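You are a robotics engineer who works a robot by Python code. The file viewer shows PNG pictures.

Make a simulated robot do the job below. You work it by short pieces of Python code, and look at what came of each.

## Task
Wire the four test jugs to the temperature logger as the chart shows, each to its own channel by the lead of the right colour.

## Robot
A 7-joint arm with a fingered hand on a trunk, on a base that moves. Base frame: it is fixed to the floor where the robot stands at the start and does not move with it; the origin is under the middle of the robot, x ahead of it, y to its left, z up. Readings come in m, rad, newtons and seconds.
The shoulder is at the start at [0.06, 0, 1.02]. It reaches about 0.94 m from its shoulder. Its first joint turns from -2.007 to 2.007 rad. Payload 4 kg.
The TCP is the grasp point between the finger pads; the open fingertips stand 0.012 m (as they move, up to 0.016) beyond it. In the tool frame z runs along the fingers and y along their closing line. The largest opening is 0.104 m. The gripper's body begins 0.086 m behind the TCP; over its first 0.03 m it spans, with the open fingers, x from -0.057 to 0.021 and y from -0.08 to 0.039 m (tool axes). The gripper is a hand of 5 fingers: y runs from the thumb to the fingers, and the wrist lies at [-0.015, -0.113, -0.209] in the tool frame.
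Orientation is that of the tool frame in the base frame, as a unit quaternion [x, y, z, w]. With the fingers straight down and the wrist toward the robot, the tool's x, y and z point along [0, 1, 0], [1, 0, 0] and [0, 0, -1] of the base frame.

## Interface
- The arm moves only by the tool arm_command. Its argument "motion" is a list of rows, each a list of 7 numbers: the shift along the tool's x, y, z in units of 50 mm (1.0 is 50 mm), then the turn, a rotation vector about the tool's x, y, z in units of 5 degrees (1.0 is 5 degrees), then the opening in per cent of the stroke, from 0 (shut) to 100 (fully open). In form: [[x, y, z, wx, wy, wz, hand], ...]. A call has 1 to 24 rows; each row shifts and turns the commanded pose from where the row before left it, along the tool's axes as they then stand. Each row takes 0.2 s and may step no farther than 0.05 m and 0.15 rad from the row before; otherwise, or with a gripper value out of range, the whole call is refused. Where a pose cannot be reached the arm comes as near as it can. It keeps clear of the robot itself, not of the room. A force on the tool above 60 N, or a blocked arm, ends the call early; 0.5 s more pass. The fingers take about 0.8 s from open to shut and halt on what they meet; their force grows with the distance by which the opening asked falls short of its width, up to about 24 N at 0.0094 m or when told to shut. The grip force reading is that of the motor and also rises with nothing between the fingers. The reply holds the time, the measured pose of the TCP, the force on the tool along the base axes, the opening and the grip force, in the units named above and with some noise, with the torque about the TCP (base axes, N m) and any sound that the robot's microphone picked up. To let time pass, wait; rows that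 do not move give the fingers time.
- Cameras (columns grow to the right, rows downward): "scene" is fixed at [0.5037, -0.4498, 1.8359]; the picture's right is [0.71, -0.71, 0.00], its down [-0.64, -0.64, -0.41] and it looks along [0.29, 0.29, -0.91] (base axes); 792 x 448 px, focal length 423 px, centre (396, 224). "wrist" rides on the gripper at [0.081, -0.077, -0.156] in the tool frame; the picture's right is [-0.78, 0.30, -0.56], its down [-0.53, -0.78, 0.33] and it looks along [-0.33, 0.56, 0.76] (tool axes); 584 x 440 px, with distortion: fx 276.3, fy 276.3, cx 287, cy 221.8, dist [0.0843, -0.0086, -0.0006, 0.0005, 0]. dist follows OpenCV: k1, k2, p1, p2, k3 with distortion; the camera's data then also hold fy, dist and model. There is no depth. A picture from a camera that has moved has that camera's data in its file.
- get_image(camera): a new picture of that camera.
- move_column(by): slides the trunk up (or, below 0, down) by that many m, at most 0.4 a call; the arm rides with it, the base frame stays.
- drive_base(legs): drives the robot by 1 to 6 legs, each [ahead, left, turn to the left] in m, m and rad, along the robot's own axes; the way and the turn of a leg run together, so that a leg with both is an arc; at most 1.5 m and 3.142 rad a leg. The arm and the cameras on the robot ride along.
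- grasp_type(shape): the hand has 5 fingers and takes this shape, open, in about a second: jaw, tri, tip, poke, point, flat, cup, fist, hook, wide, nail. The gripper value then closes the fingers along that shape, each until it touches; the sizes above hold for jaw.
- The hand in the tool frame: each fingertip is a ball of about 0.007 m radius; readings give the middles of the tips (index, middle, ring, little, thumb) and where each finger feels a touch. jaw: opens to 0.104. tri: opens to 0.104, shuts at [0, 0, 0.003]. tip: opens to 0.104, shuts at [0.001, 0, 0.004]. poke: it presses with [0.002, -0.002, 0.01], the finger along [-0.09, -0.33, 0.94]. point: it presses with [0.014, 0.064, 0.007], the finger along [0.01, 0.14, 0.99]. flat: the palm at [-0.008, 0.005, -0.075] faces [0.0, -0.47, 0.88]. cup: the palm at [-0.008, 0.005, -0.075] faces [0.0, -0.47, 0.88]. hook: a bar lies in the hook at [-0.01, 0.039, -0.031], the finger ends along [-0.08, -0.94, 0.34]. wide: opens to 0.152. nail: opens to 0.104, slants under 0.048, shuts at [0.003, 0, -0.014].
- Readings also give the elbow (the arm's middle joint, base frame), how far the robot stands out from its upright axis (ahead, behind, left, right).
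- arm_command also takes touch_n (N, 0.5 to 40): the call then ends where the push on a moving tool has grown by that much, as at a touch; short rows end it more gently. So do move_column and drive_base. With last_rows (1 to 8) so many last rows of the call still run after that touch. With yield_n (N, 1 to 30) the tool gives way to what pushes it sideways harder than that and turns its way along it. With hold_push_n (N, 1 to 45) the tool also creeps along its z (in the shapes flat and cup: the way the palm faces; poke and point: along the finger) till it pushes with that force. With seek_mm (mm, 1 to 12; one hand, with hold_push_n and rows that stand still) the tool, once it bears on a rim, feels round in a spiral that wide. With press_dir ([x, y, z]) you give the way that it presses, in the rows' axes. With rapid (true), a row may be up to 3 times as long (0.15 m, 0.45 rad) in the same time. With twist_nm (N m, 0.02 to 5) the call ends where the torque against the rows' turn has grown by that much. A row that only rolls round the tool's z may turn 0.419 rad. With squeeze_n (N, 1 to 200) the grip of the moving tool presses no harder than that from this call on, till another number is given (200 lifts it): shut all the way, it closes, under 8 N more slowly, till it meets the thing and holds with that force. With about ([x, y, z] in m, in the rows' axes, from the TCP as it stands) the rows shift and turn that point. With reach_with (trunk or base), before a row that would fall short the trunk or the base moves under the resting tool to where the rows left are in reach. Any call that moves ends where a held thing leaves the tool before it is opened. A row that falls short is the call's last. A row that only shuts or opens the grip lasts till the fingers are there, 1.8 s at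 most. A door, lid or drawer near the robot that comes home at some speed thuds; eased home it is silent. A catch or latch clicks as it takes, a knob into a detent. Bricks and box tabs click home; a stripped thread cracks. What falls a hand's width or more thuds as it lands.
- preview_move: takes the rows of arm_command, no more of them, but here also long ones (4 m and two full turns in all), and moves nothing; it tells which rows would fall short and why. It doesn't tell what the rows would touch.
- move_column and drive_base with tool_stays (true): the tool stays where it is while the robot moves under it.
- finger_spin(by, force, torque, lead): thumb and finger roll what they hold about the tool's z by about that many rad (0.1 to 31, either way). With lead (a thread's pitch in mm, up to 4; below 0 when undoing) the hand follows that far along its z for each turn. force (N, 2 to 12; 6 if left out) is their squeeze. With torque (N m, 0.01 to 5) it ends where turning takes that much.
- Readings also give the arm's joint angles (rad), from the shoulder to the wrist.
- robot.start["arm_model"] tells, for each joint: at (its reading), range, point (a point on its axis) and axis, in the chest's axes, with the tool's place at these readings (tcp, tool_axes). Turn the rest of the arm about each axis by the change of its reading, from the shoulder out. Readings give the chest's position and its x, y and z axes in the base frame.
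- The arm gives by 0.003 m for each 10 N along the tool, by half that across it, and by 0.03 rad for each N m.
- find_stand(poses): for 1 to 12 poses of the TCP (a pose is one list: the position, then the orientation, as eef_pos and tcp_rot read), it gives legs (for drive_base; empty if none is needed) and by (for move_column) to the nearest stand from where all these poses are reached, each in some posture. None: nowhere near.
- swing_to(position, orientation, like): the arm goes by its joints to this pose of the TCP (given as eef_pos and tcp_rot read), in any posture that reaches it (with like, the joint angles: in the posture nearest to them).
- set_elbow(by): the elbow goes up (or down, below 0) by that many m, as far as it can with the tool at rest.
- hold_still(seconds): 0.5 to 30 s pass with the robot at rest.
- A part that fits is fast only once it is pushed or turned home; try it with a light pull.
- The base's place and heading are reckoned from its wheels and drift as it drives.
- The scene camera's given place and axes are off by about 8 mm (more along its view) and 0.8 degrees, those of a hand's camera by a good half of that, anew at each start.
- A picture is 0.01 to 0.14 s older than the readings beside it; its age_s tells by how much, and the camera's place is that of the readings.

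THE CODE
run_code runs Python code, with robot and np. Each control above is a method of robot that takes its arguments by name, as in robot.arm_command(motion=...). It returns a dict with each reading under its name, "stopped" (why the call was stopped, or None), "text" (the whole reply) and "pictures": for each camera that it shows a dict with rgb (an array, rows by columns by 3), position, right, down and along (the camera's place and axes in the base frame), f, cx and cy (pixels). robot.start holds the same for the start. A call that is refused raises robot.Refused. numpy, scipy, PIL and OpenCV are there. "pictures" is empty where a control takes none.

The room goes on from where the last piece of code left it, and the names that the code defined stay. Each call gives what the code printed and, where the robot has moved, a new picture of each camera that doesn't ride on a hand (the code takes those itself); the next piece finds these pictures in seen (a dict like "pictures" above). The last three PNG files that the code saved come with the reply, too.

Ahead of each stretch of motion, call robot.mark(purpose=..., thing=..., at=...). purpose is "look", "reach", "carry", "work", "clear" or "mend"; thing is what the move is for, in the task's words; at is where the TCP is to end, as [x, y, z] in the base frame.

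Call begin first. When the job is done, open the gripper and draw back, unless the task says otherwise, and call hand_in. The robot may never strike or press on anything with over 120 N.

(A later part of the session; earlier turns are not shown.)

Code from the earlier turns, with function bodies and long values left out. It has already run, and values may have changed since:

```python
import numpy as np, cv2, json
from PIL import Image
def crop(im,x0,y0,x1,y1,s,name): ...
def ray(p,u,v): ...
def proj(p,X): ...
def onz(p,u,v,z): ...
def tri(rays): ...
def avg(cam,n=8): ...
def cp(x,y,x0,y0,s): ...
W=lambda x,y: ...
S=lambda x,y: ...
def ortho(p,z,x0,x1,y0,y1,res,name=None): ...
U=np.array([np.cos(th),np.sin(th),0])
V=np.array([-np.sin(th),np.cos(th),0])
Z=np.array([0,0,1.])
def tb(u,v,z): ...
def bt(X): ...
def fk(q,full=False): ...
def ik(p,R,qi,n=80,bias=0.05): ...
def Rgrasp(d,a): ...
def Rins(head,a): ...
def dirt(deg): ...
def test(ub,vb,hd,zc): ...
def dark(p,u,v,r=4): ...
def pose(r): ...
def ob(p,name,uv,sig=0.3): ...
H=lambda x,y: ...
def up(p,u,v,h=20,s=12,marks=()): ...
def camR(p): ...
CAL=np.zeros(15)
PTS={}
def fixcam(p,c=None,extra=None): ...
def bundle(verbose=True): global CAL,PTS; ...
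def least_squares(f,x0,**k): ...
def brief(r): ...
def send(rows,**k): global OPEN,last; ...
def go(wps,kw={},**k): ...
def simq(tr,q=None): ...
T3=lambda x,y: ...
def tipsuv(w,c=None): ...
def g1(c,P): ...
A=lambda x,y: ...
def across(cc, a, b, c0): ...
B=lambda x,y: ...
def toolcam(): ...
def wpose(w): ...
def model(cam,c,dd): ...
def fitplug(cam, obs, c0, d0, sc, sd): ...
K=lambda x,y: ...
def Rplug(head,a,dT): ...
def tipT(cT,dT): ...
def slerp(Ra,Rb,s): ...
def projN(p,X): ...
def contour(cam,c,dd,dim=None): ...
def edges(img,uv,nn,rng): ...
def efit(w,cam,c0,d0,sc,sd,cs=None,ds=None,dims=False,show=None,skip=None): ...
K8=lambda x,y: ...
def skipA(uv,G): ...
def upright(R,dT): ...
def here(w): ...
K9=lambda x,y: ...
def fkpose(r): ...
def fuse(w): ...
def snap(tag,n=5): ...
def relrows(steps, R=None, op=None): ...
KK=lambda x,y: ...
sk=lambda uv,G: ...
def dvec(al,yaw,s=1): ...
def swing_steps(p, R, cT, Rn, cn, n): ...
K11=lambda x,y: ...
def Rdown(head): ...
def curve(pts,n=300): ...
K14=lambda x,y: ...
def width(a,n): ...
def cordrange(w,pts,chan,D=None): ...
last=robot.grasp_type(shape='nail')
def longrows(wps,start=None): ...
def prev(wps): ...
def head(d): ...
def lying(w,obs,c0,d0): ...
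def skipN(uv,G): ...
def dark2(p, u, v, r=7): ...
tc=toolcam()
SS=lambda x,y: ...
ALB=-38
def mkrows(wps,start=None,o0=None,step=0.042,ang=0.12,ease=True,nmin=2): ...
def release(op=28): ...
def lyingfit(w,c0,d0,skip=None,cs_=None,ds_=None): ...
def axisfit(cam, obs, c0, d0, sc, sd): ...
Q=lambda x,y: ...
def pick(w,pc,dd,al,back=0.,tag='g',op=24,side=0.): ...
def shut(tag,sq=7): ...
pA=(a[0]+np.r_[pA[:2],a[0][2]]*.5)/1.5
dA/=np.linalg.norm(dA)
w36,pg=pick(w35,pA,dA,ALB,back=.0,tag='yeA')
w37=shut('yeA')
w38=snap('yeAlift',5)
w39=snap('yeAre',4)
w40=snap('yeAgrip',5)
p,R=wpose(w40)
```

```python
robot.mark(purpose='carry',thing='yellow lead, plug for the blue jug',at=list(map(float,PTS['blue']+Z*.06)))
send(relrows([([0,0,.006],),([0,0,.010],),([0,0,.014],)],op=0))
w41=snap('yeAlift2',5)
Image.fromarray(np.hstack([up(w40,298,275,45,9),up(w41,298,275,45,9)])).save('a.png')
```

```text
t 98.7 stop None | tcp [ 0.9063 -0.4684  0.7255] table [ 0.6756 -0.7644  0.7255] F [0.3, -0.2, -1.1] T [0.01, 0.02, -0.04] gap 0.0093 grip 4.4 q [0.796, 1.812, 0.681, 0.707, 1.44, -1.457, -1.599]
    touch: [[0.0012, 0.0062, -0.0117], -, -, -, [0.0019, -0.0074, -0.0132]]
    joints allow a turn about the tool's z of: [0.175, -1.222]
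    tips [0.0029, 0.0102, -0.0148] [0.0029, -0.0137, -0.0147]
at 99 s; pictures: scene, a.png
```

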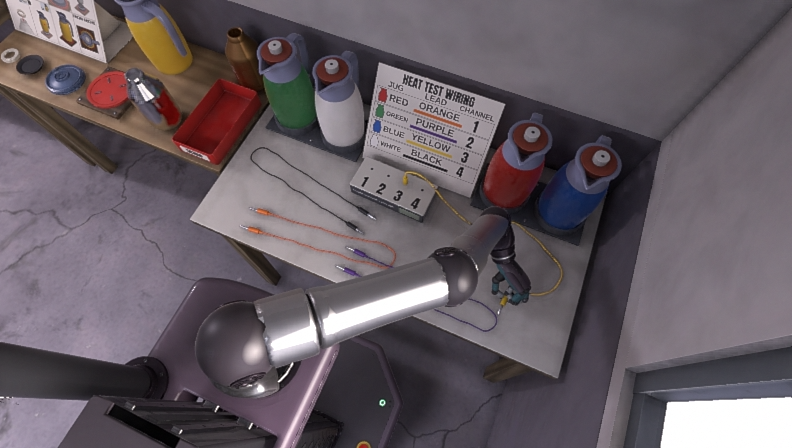

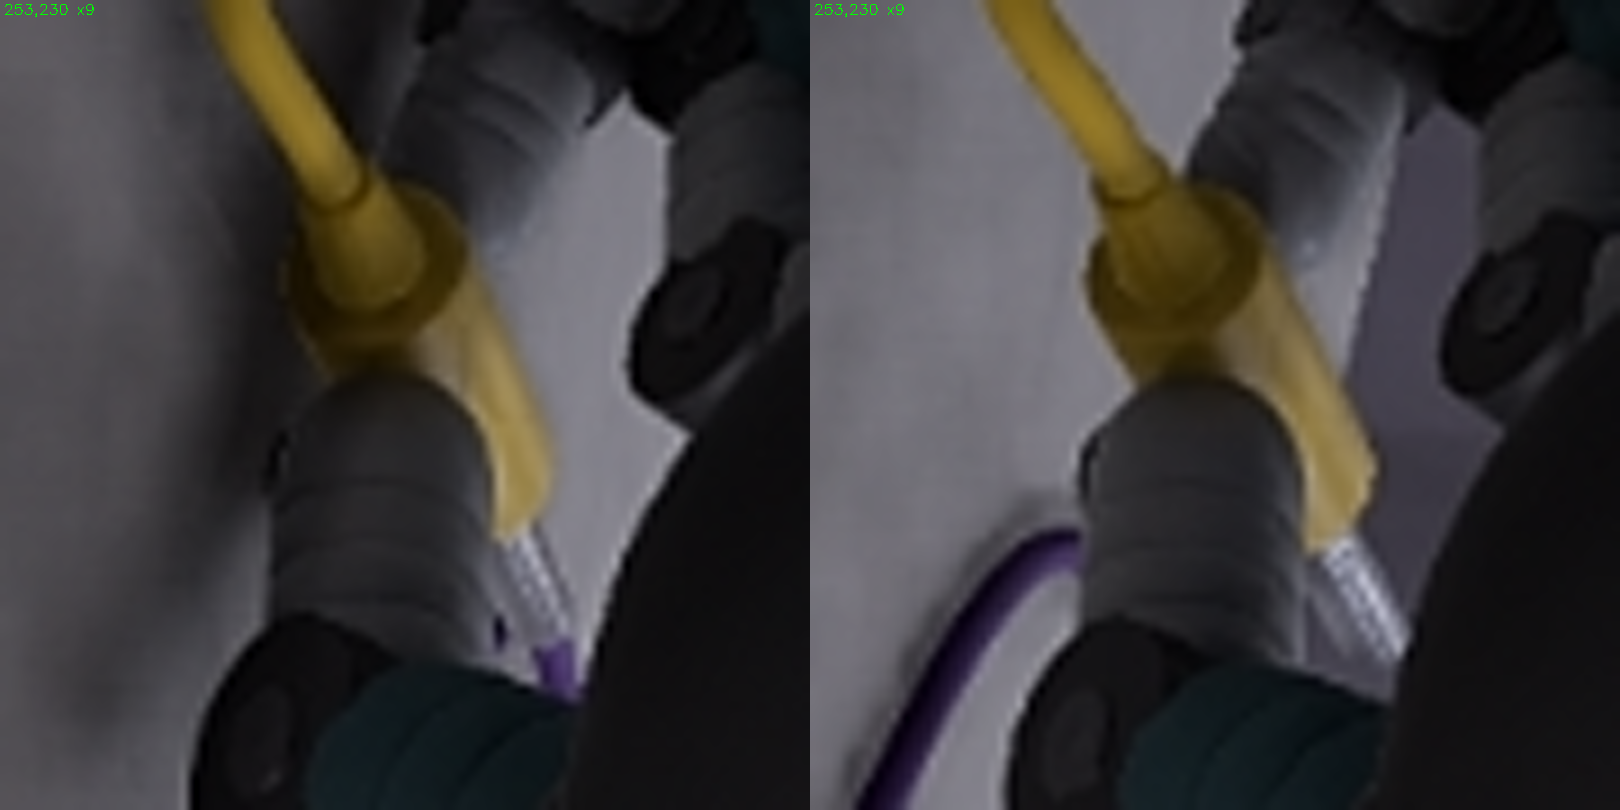

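```python
send(relrows([([0,0,.004],),([0,0,.004],),([0,0,.004],)],op=0),squeeze_n=12)
w42=snap('yeAlift3',5)
Image.fromarray(np.hstack([up(w41,298,275,45,9),up(w42,298,275,45,9)])).save('a.png')
```

```text
t 99.6 stop None | tcp [ 0.9059 -0.4676  0.7378] table [ 0.6755 -0.7636  0.7378] F [0.5, 0.3, 0.0] T [-0.03, -0.03, 0.01] gap 0.0104 grip 5.5 q [0.812, 1.777, 0.682, 0.756, 1.443, -1.47, -1.588]
    touch: [[0.0016, 0.0064, -0.0115], -, -, -, [0.0033, -0.0083, -0.013]]
    joints allow a turn about the tool's z of: [0.349, -1.222]
    tips [0.0029, 0.0102, -0.0148] [0.0029, -0.0137, -0.0147]
at 100 s; pictures: scene, a.png
```

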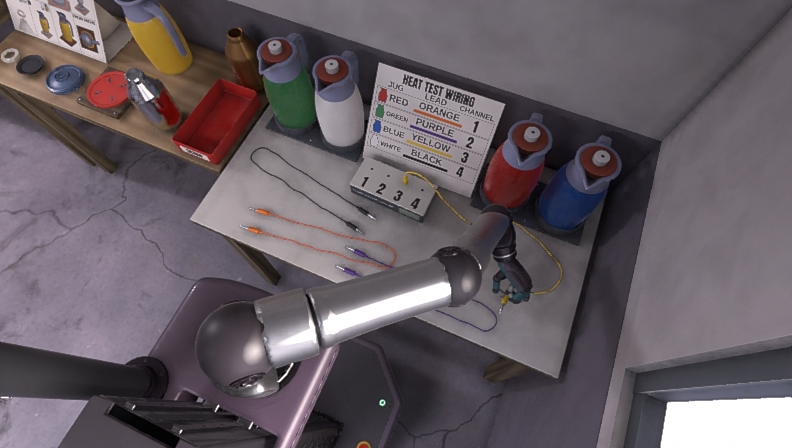

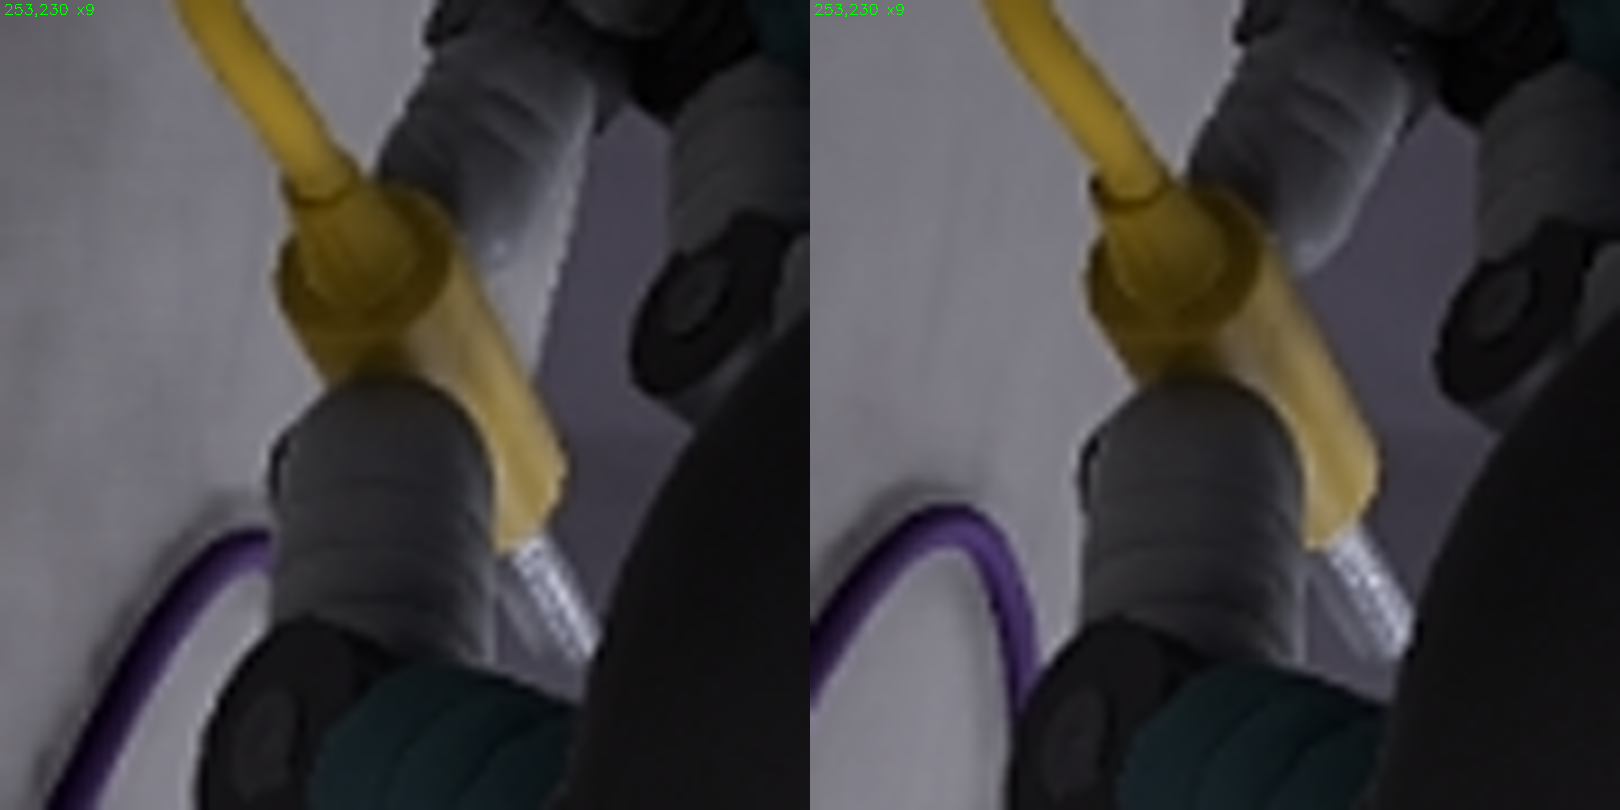

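```python
send(relrows([([0,0,.003],),([0,0,.003],),([0,0,.003],)],op=0),squeeze_n=20)
w43=snap('yeAlift4',5)
Image.fromarray(np.hstack([up(w42,298,275,45,9),up(w43,298,275,45,9)])).save('a.png')
```

```text
t 100.6 stop None | tcp [ 0.9047 -0.4685  0.7453] table [ 0.6741 -0.764   0.7453] F [-0.5, -0.4, -0.2] T [0.0, 0.02, -0.04] gap 0.0097 grip 9.0 q [0.822, 1.752, 0.684, 0.789, 1.447, -1.478, -1.581]
    touch: [[-0.0002, 0.0062, -0.0098], -, -, -, [0.0014, -0.0077, -0.0115]]
    joints allow a turn about the tool's z of: [0.349, -1.222]
    tips [0.0029, 0.0102, -0.0148] [0.0029, -0.0137, -0.0147]
at 101 s; pictures: scene, a.png
```

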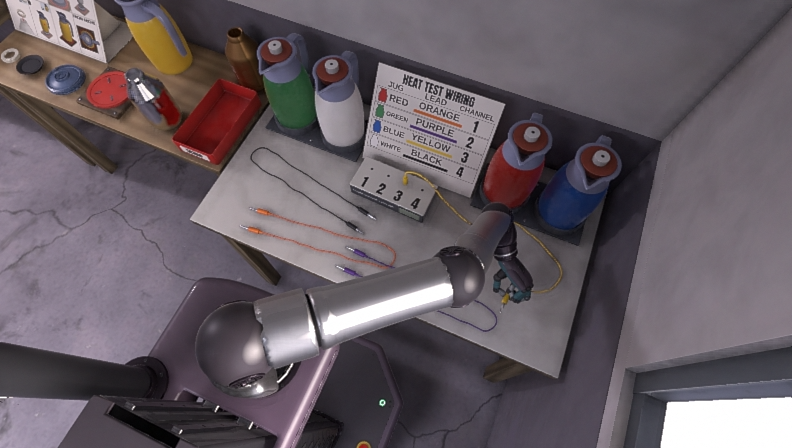

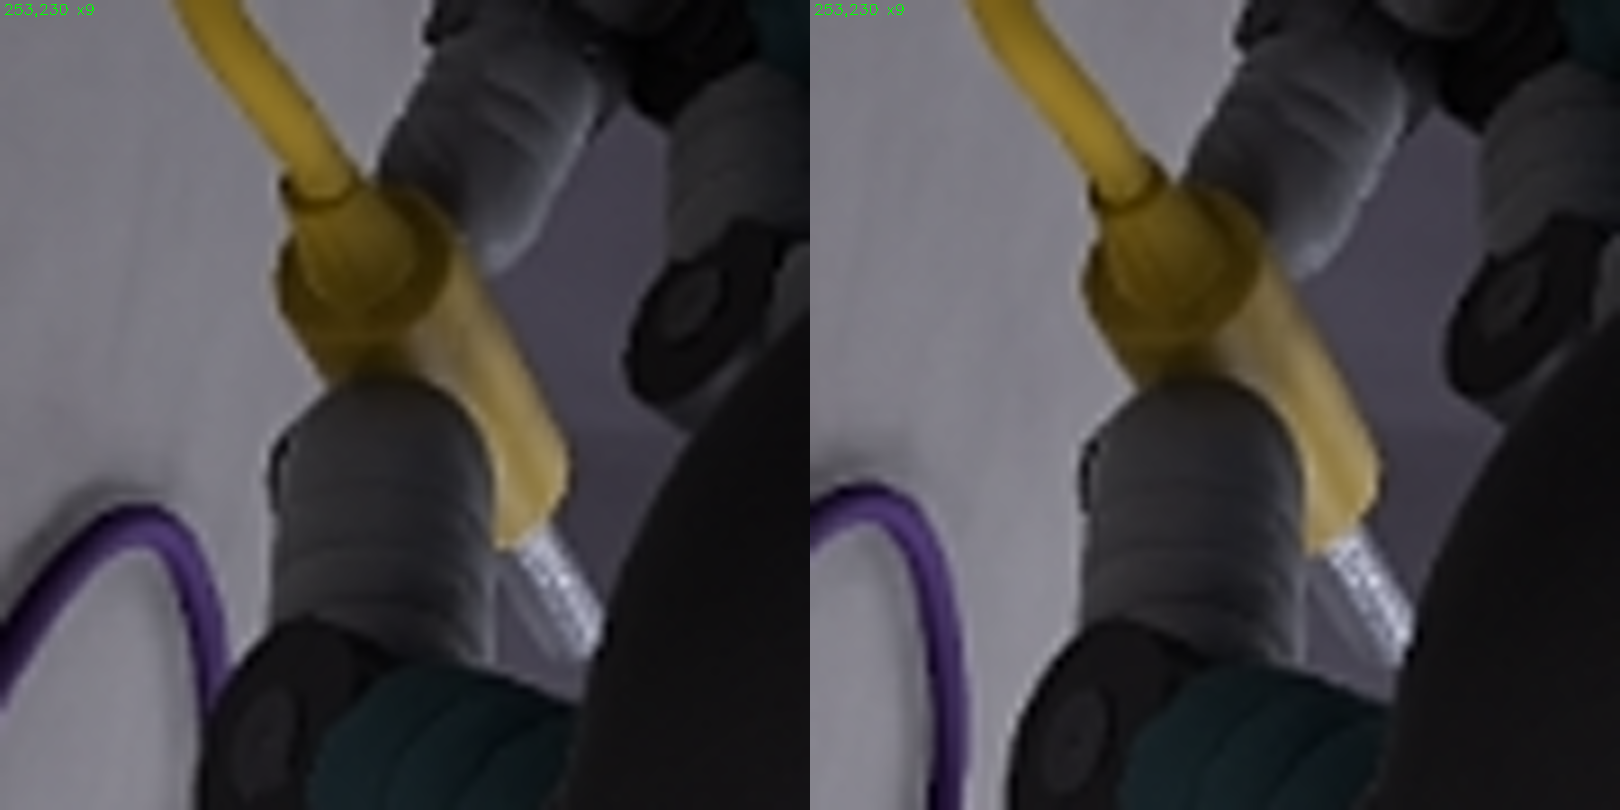

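```python
def skipB(uv,G):
    thumb=(uv[:,0]<308.5)&(uv[:,1]>270)&(np.linalg.norm(uv-np.array([296.,283.]),axis=1)<14)|((uv[:,0]<309)&(uv[:,1]>283))
    then=(uv[:,0]+.45*(uv[:,1]-300)>318)
    return thumb|then
Q=lambda x,y:cp(x-810,y,253,230,9)
c0=np.array([.002,-.0012,-.0125]);d0=dvec(36,0,-1)
c1,d1=axisfit(tc,{-.016:Q(1172,262),.016:Q(1312,500),.040:Q(1388,645)},c0,d0,np.eye(3)/.002,np.eye(3)/.15);print(c1,d1)
a=efit(w43,tc,c0,d0,np.eye(3)/.002,np.eye(3)/.15,cs=c1,ds=d1,skip=skipB);cT,dT=a[:2];Image.fromarray(a[3]).save('c.png')
Ri=Rplug(5,ALB,dT);p,R=wpose(w43);tT=tipT(cT,dT)
wps=[(tb(.70,-.765,.88),slerp(R,Ri,.3),0),(tb(.76,-.78,1.03),slerp(R,Ri,.85),0),(tb(.84,-.80,1.085),Ri,0)]
rows,tr=mkrows(wps,start=(p,R),step=.03,ang=.1)
if prev(wps+[(PTS['blue']+Z*.02-Ri@tT,Ri,0),(PTS['blue']-Z*.036-Ri@tT,Ri,0)]): send(rows,squeeze_n=23)
w44=snap('bluefront',5)
crop(np.clip(w44['rgb']*1.3,0,255).astype(np.uint8),0,0,584,440,3,'b.png')
```

```text
res px [ 0.2  0.  -0.5 -0.2  0.3  0.1]
[-0.     -0.0031 -0.0128] [-0.842  -0.0469  0.5374]
  c [-0.0017 -0.0015 -0.0095] d [-0.8403 -0.0384  0.5408] alpha 32.8 yaw -2.2 sd [0.0006 0.0005 0.0009 0.0091 0.0059 0.0072] dim  {np.str_('bodyb'): 0.16, np.str_('bodyt'): 0.09, np.str_('front'): -0.13, np.str_('pinb'): 0.11, np.str_('pint'): 0.19, np.str_('rear'): 0.01, np.str_('tip'): 0.06}
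every row is in reach
t 104.7 stop None | tcp [ 1.0736 -0.4427  1.087 ] table [ 0.8409 -0.801   1.087 ] F [0.1, 0.3, 0.5] T [0.0, 0.0, -0.03] gap 0.0088 grip 10.6 q [1.557, 1.361, 1.264, 1.635, 0.492, -0.642, -0.436]
    touch: [[-0.0008, 0.0047, -0.0101], -, -, -, [0.0015, -0.0082, -0.0106]]
    joints allow a turn about the tool's z of: [5.585, -1.047]
    tips [0.0025, 0.0102, -0.0138] [0.0029, -0.0137, -0.0147]
at 105 s; pictures: scene, c.png, b.png
```

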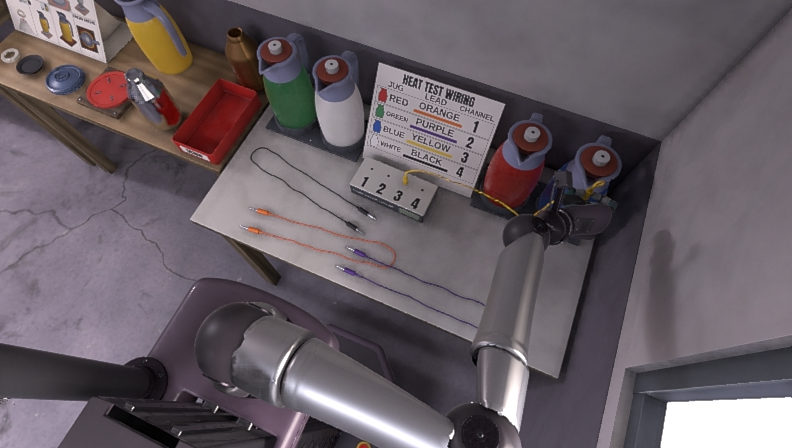

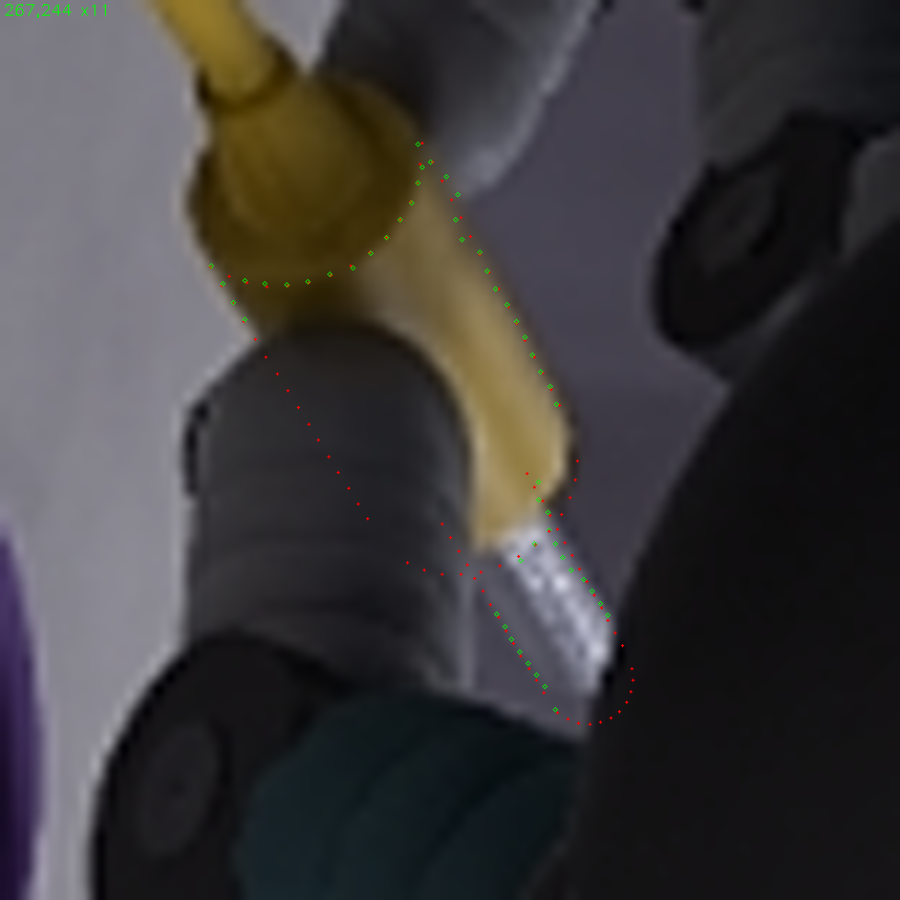

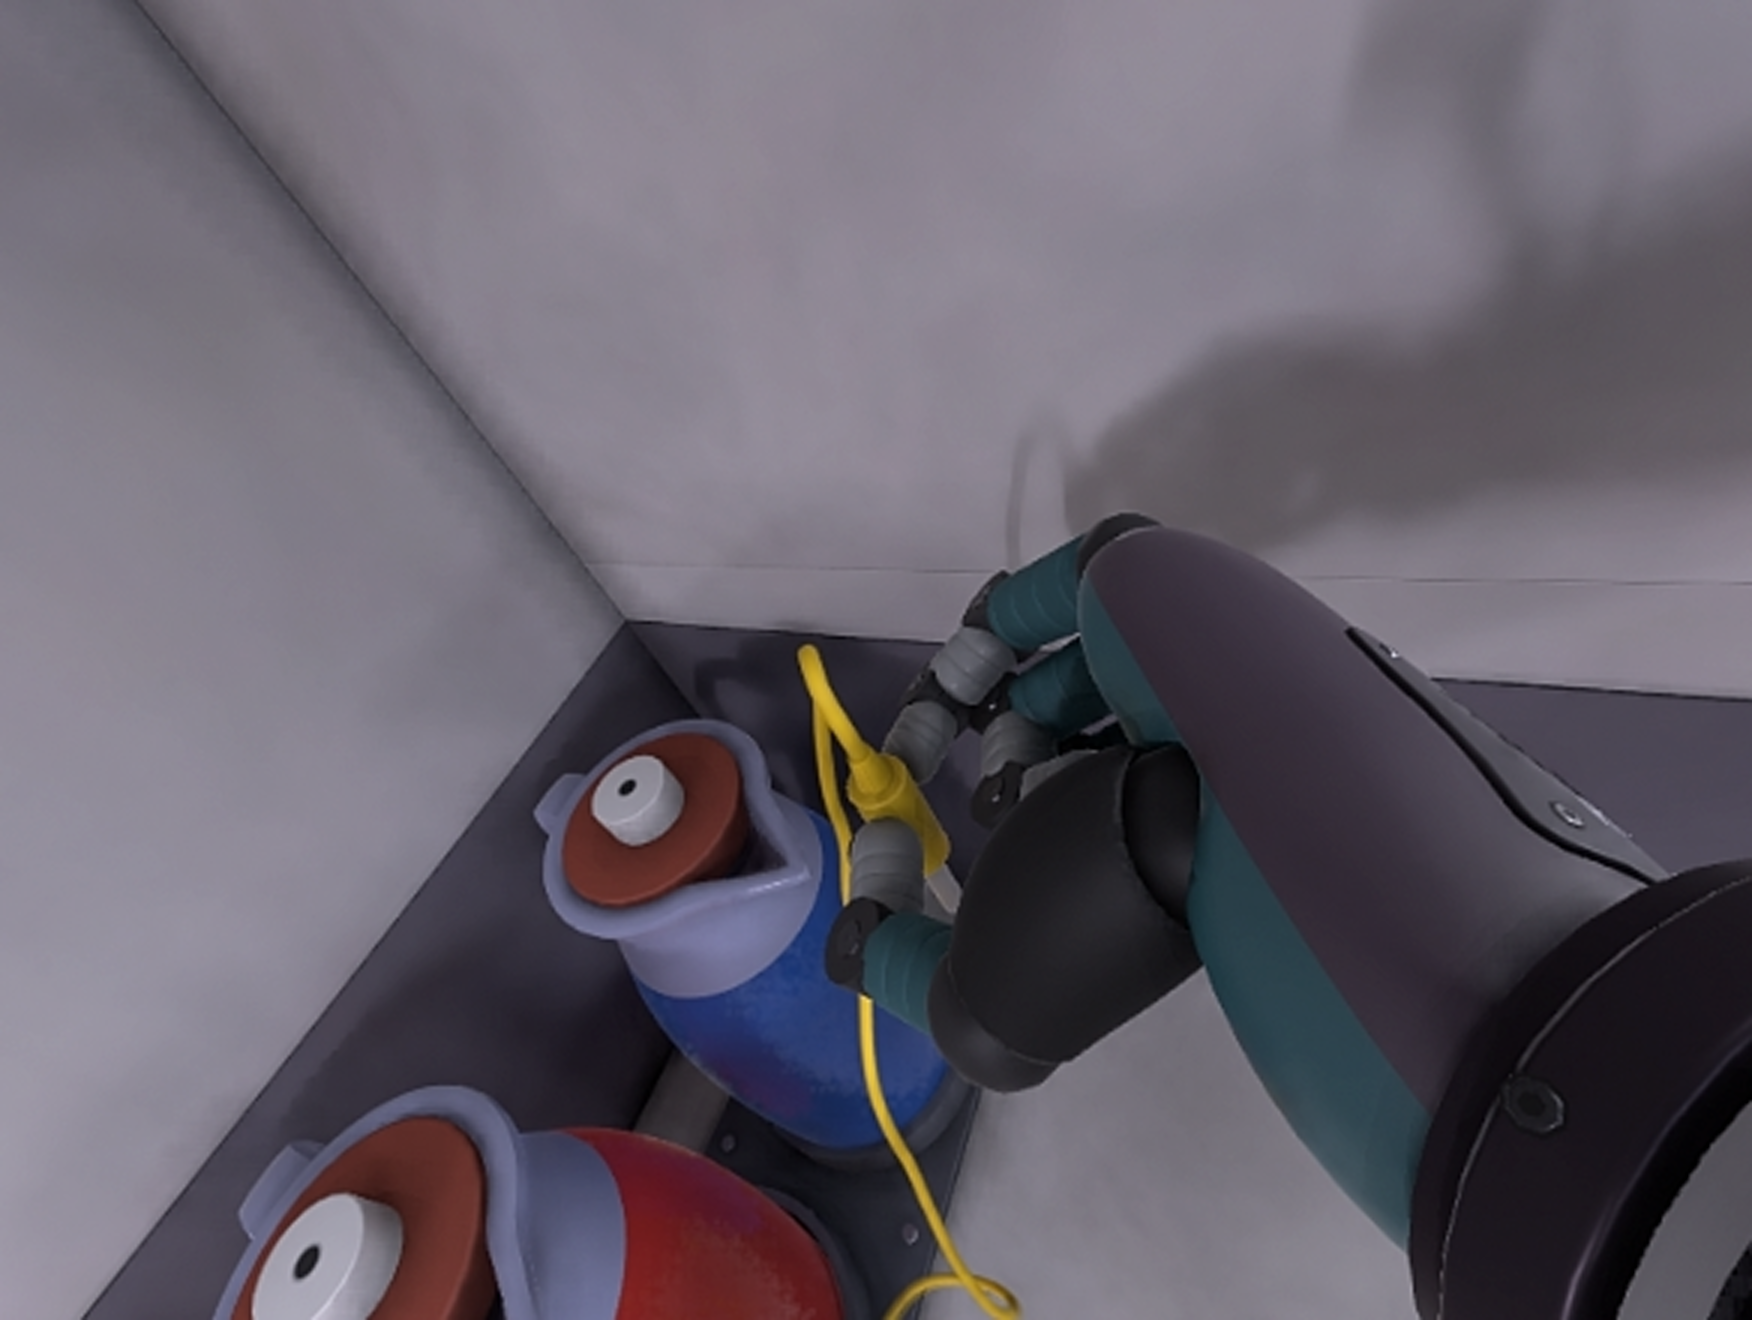

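```python
ob(w44,'blue',dark2(w44,*T3(627,787),r=6));ob(w44,'red',dark2(w44,*T3(307,1262),r=8));bundle(False);tc=toolcam();print(CAL,bt(PTS['blue']),bt(PTS['red']))
p,R=wpose(w40);dn=R.T@(-Z);cP=R.T@(np.r_[pA[:2],.7074]-p);dP=R.T@dA;print(cP,dP)
Q=lambda x,y:cp(x,y,253,230,9)
c1,d1=axisfit(tc,{-.016:Q(376,264),.016:Q(483,480),.043:Q(543,630)},cP,dP,np.vstack([np.eye(3)/.002,dn/.0007]),np.vstack([np.eye(3)/.1,dn/.01]));print(c1,d1)
a40=efit(w40,tc,cP,dP,np.vstack([np.eye(3)/.002,dn/.0005]),np.vstack([np.eye(3)/.1,dn/.01]),cs=c1,ds=d1,skip=skipB)
Image.fromarray(np.hstack([a40[3],up(w44,298,275,45,10)])).save('a.png')
```

```text
[-0.003   0.0001 -0.0084 -0.0008 -0.004  -0.0049  0.0006 -0.0017 -0.0039
 -0.0027  0.004  -0.0015  0.0009 -0.0047 -0.0038] [ 1.0058 -0.8321  1.0078] [ 1.0066 -0.664   1.008 ]
[ 0.0012 -0.002  -0.0114] [-0.7861 -0.0026  0.6181]
  res px [ 0.2 -0.  -0.8  0.   0.1 -0.1]
[-0.0013 -0.0016 -0.0105] [-0.7888 -0.0147  0.6144]
  c [-0.0012 -0.0008 -0.0099] d [-0.7696 -0.0062  0.6385] alpha 39.7 yaw -0.4 sd [0.0005 0.0004 0.0008 0.0079 0.0031 0.0068] dim  {np.str_('bodyb'): 0.08, np.str_('bodyt'): -0.29, np.str_('front'): -0.14, np.str_('pint'): 0.2, np.str_('rear'): 0.08, np.str_('tip'): 0.17}
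at 105 s; pictures: a.png
```

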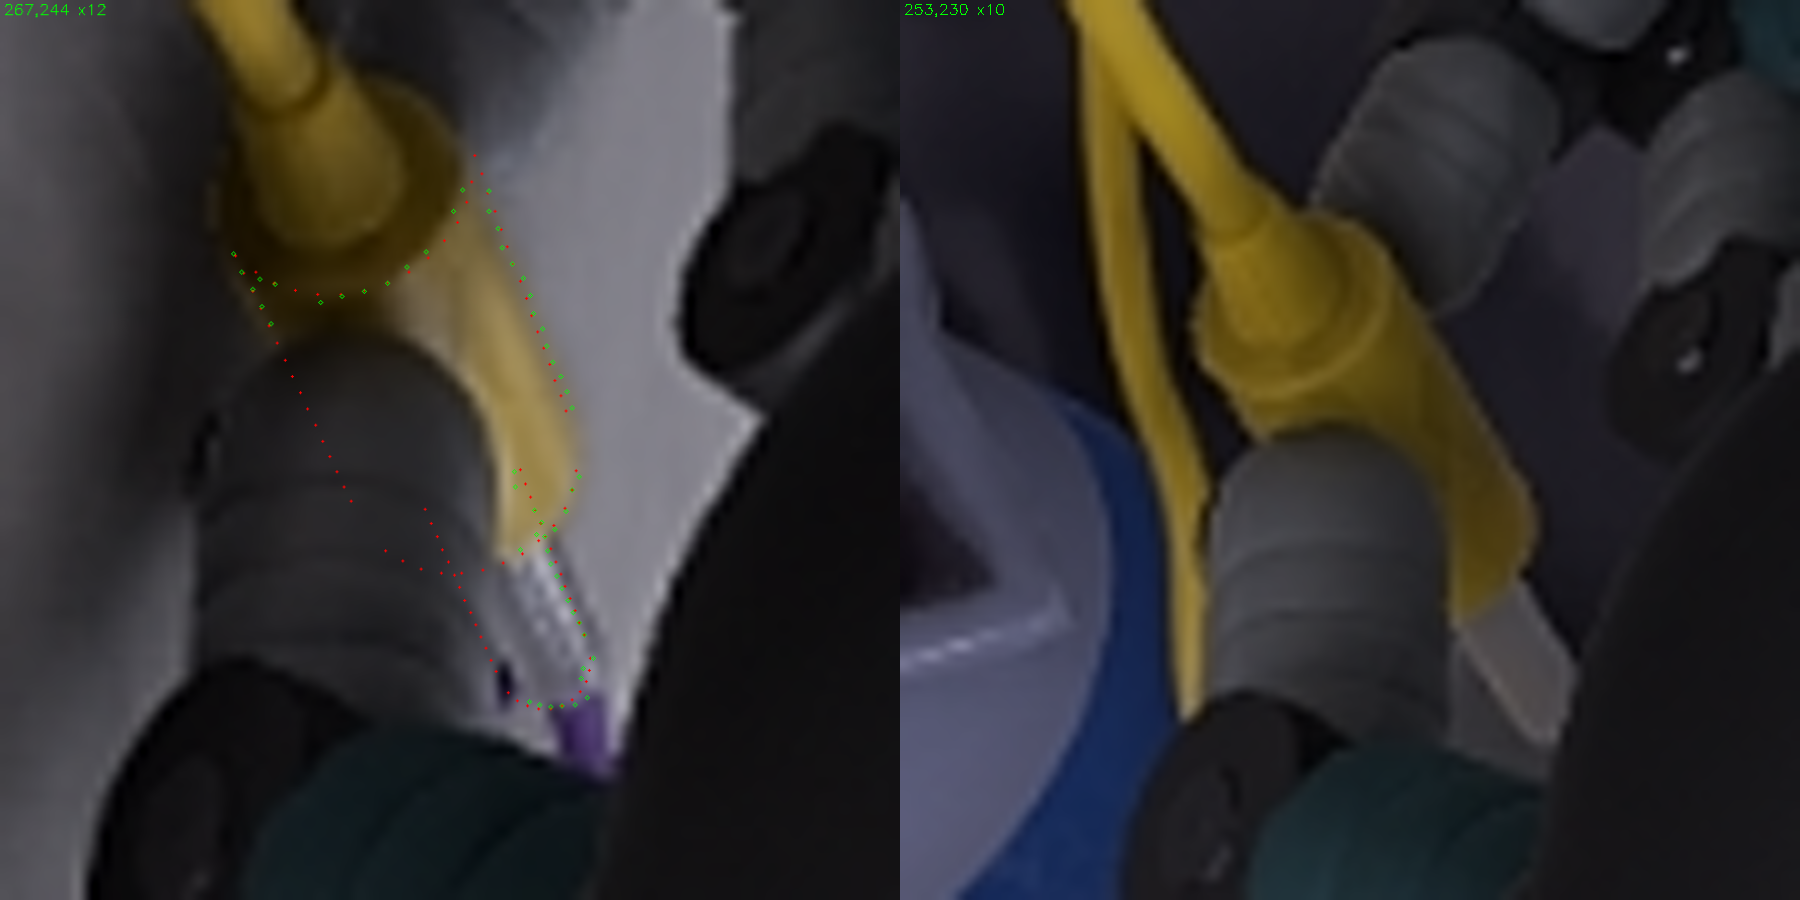

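```python
cR=np.array([-.0012,-.0013,-.0101])
Q=lambda x,y:cp(x-900,y,253,230,10)
c1,d1=axisfit(tc,{-.016:Q(1294,302),.016:Q(1456,548),.040:Q(1552,700)},cR,dT,np.eye(3)/.001,np.eye(3)/.15);print(c1,d1)
a=efit(w44,tc,cR,dT,np.eye(3)/.0006,np.eye(3)/.15,cs=c1,ds=d1,skip=skipB);cT,dT=a[:2];Image.fromarray(a[3]).save('c.png')
p,R=wpose(w44);print('dir now',bt(R@dT))
Ri=upright(R,dT);tT=tipT(cT,dT)
ph=PTS['blue']+Z*.016-Ri@tT
wps=[(ph+Z*.014-U*.05+V*.012,slerp(R,Ri,.7),0),(ph,Ri,0)]
rows,tr=mkrows(wps,start=(p,R),step=.022,ang=.1)
if prev(wps+[(PTS['blue']-Z*.036-Ri@tT,Ri,0)]): send(rows)
w45=snap('bluehover2',5);cc=fixcam(w45)
Image.fromarray(up(w45,300,280,55,9,[proj(cc,PTS['blue'])]+[proj(tc,cT+dT*s) for s in(-.016,.016,.046)])).save('a.png')
crop(np.clip(w45['rgb']*1.3,0,255).astype(np.uint8),0,0,584,440,2,'b.png')
```

```text
res px [ 0.  -0.1 -0.2 -0.1  0.1  0. ]
[-0.0019 -0.002  -0.0101] [-0.8543 -0.0152  0.5195]
  c [-0.0013 -0.0019 -0.0101] d [-0.8401  0.0078  0.5424] alpha 32.8 yaw 0.4 sd [0.0003 0.0002 0.0004 0.0086 0.0033 0.0063] dim  {np.str_('bodyb'): -0.05, np.str_('bodyt'): -0.1, np.str_('front'): 0.11, np.str_('pinb'): -0.2, np.str_('pint'): -0.1, np.str_('rear'): 0.04, np.str_('tip'): -0.27}
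dir now [ 0.0055 -0.0411 -0.9991]
every row is in reach
t 107.8 stop None | tcp [ 1.2464 -0.4091  1.0638] table [ 1.0141 -0.8321  1.0638] F [-0.6, 0.5, 0.3] T [-0.02, 0.02, 0.01] gap 0.0085 grip 10.9 q [1.021, 1.457, 1.112, 0.869, 0.892, -0.435, -0.719]
    touch: [[0.0003, 0.0046, -0.0103], -, -, -, [0.0014, -0.0079, -0.0103]]
    joints allow a turn about the tool's z of: [0.873, -0.873]
    tips [0.0037, 0.0096, -0.0149] [0.0029, -0.0137, -0.0147]
at 108 s; pictures: scene, c.png, a.png, b.png
```

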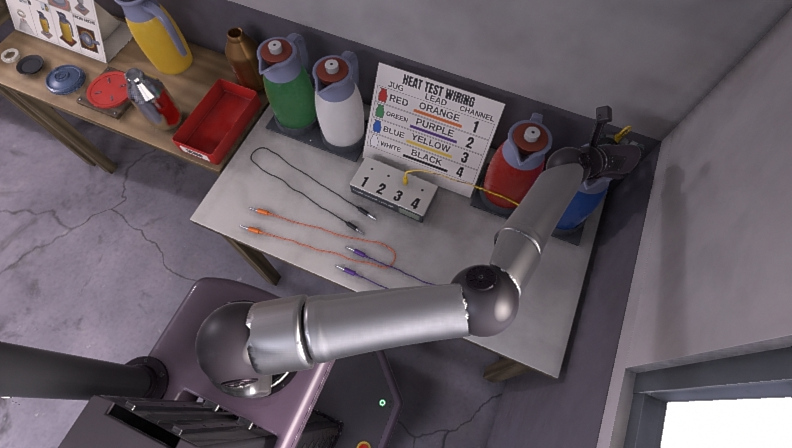

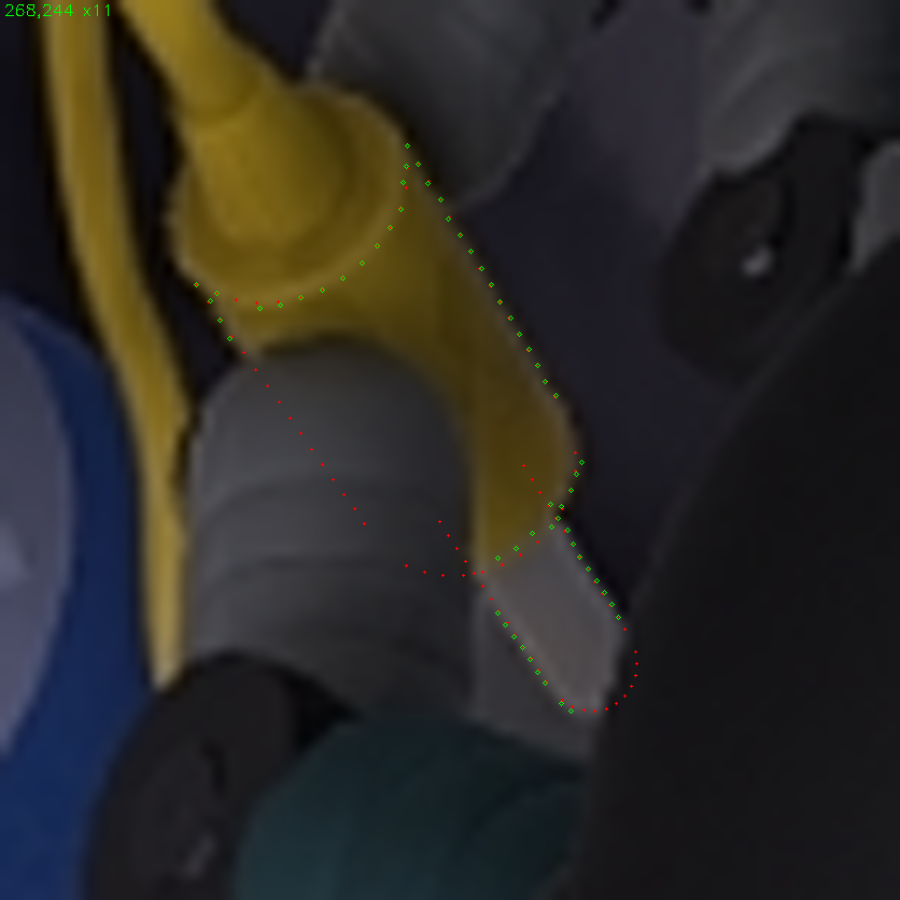

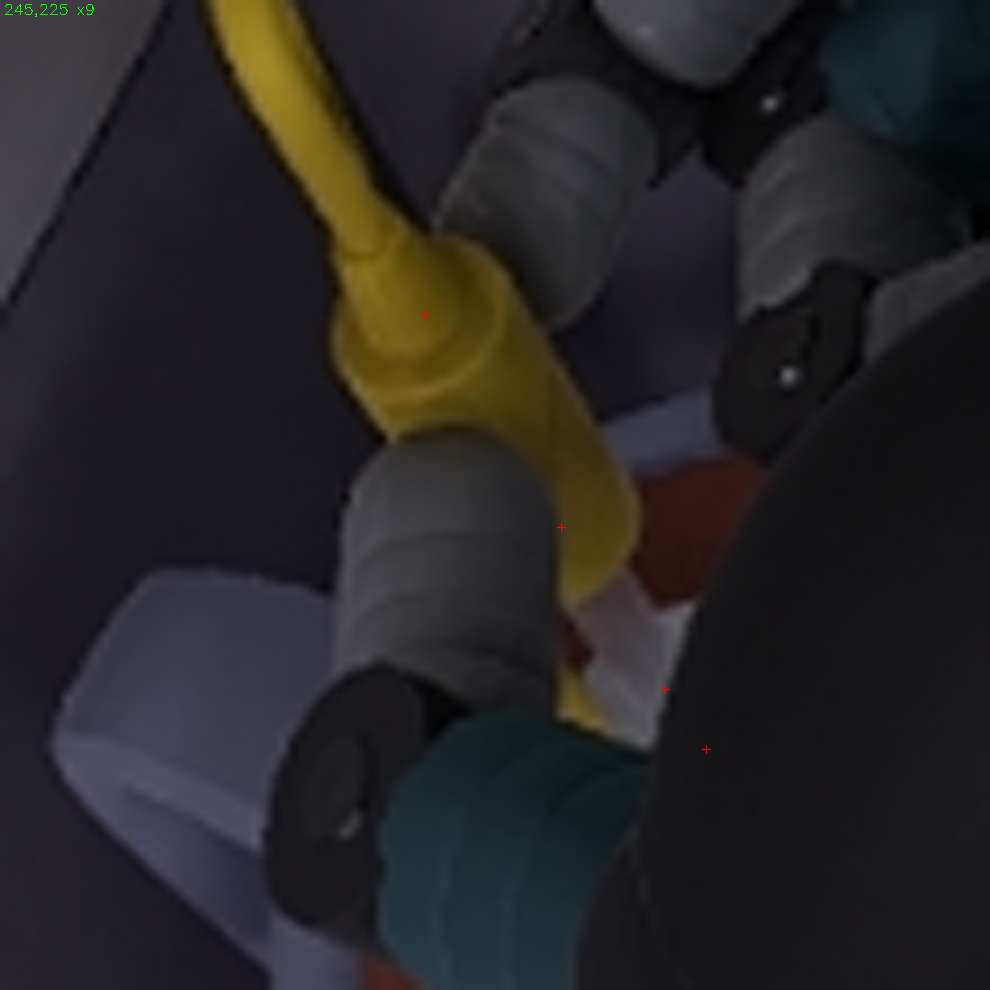

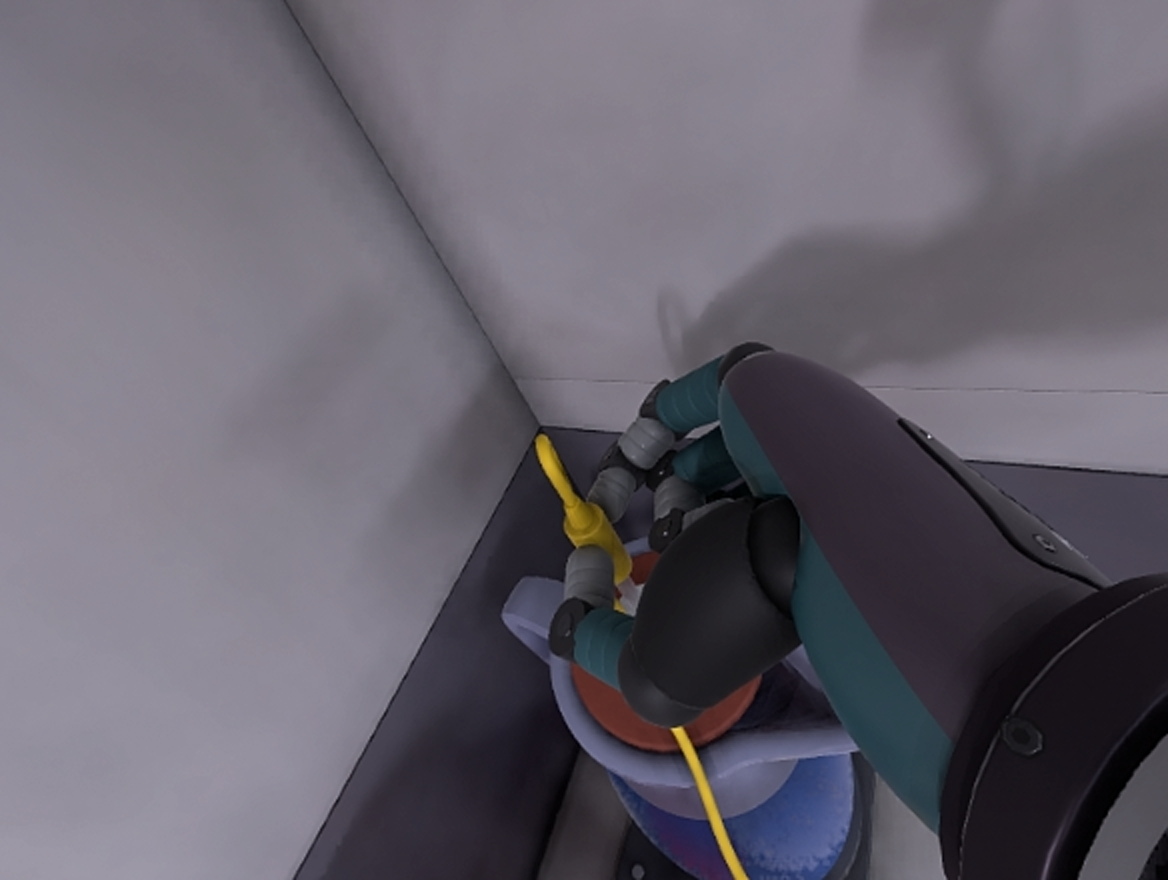

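```python
a=efit(w45,tc,cR,dT,np.eye(3)/.0006,np.eye(3)/.15,cs=cT,ds=dT,skip=skipB);Image.fromarray(a[3]).save('c.png')
p,R=wpose(w45);print('tip',bt(p+R@tipT(*a[:2])),'dir',bt(R@a[1]),'hole',bt(PTS['blue']))
def ring(c,r,n=60): t=np.linspace(0,2*np.pi,n);return c+np.c_[r*np.cos(t),r*np.sin(t),0*t]
def over(w,u,v,h,s,pts,gain=1.6):
    e=dict(w);e['rgb']=np.clip(w['rgb']*gain,0,255).astype(np.uint8);im=up(e,u,v,h,s);x0,y0=int(u)-h,int(v)-h
    for q in projN(fixcam(w),pts): cv2.circle(im,(int((q[0]-x0+.5)*s),int((q[1]-y0+.5)*s)),1,(0,255,0),-1)
    return im
P=np.vstack([ring(PTS['blue'],.0167),ring(PTS['blue'],.0035,16),ring(PTS['blue']-Z*.021,.041,100)])
Image.fromarray(np.hstack([over(w44,214,270,55,8,P),over(w45,330,325,55,8,P)])).save('a.png')
```

```text
c [-0.001  -0.0019 -0.0098] d [-0.8395  0.0178  0.5431] alpha 32.9 yaw 1.0 sd [0.0003 0.0002 0.0004 0.0086 0.003  0.0062] dim  {np.str_('bodyb'): -0.03, np.str_('bodyt'): -0.08, np.str_('front'): -0.08, np.str_('pinb'): -0.36, np.str_('pint'): 0.07, np.str_('rear'): -0.03, np.str_('tip'): 0.55}
tip [ 1.0057 -0.8317  1.0225] dir [ 0.0022 -0.0187 -0.9998] hole [ 1.0058 -0.8321  1.0078]
at 108 s; pictures: c.png, a.png
```

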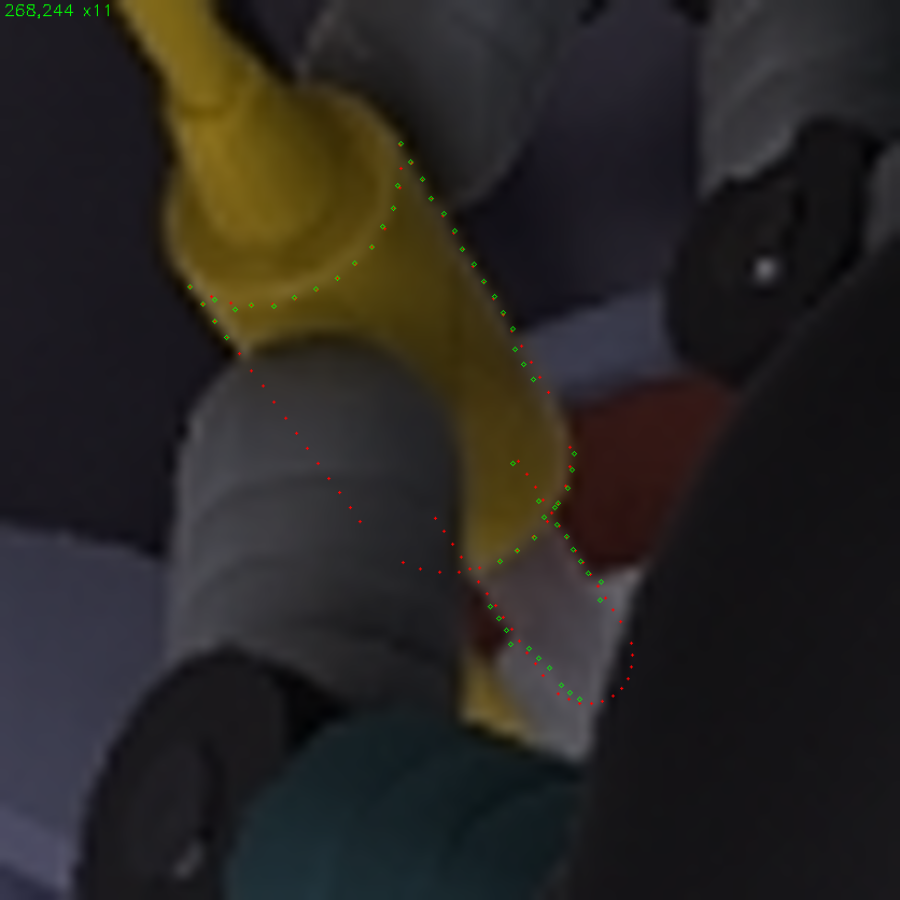

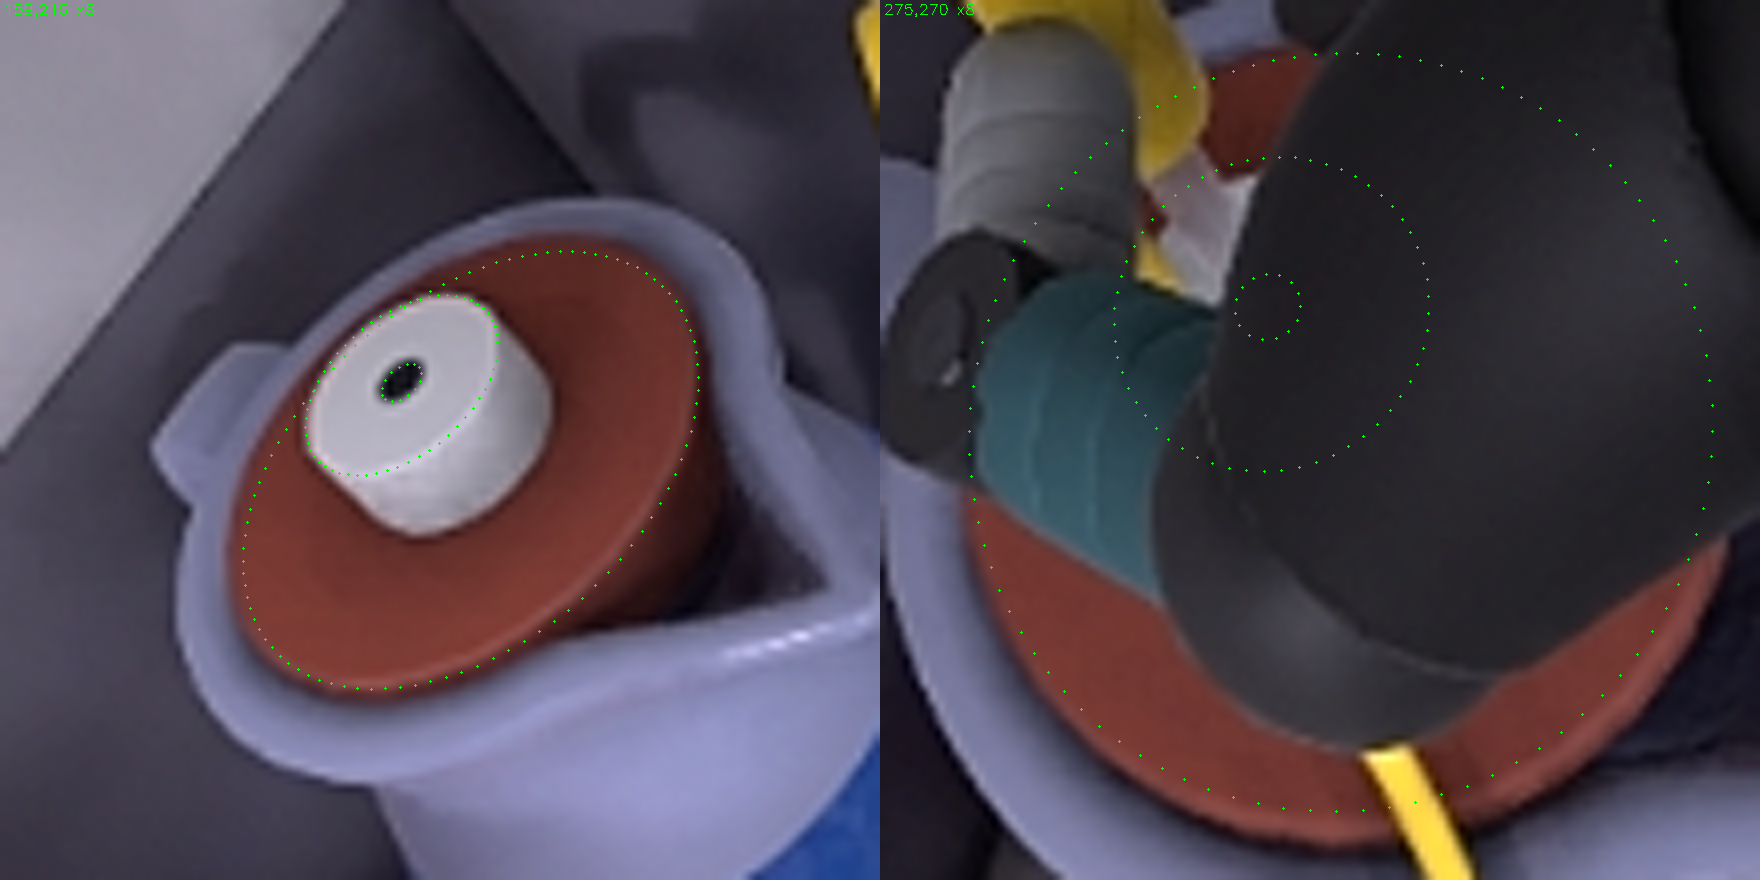

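```python
h=onz(cc,*(proj(cc,PTS['blue'])+[1.1,1.8]),PTS['blue'][2]);tip=p+R@tipT(*a[:2]);e=(h-tip)*[1,1,0];print(bt(h),bt(e))
robot.mark(purpose='work',thing='yellow plug into the blue jug',at=list(map(float,PTS['blue']+Z*.013)))
st=[(e*.6-Z*.004,),(e*.4-Z*.005,)]+[([0,0,-.003],)]*7
send(relrows(st,R),touch_n=3)
w46=snap('bluetouch2',5);cc=fixcam(w46);p,R=wpose(w46);print('tip',bt(p+R@tipT(*a[:2])))
Image.fromarray(over(w46,315,300,55,9,P+(h-PTS['blue']))).save('a.png')
```

```text
[ 1.0044 -0.8309  1.0078] [-0.0013  0.0009  0.    ]
t 110.3 stop stopped in row 9: the force on the tool changed by as much as was asked; the commanded pose now lies on the row's line, as far along as the tool got | tcp [ 1.2456 -0.408   1.0371] table [ 1.0138 -0.8308  1.0371] F [-0.9, 0.5, -3.3] T [0.03, -0.02, 0.0] gap 0.0085 grip 14.3 q [1.026, 1.513, 1.136, 0.864, 0.789, -0.428, -0.66]
    touch: [[0.0043, 0.0049, -0.0111], -, -, -, [0.0006, -0.0077, -0.0107]]
    joints allow a turn about the tool's z of: [0.873, -0.698]
    stopped in row 9: the force on the tool changed by as much as was asked; the commanded pose now lies on the row's line, as far along as the tool got
    tips [0.0066, 0.01, -0.0136] [0.0029, -0.0137, -0.0147]
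tip [ 1.0053 -0.83    0.9967]
at 110 s; pictures: scene, a.png
```

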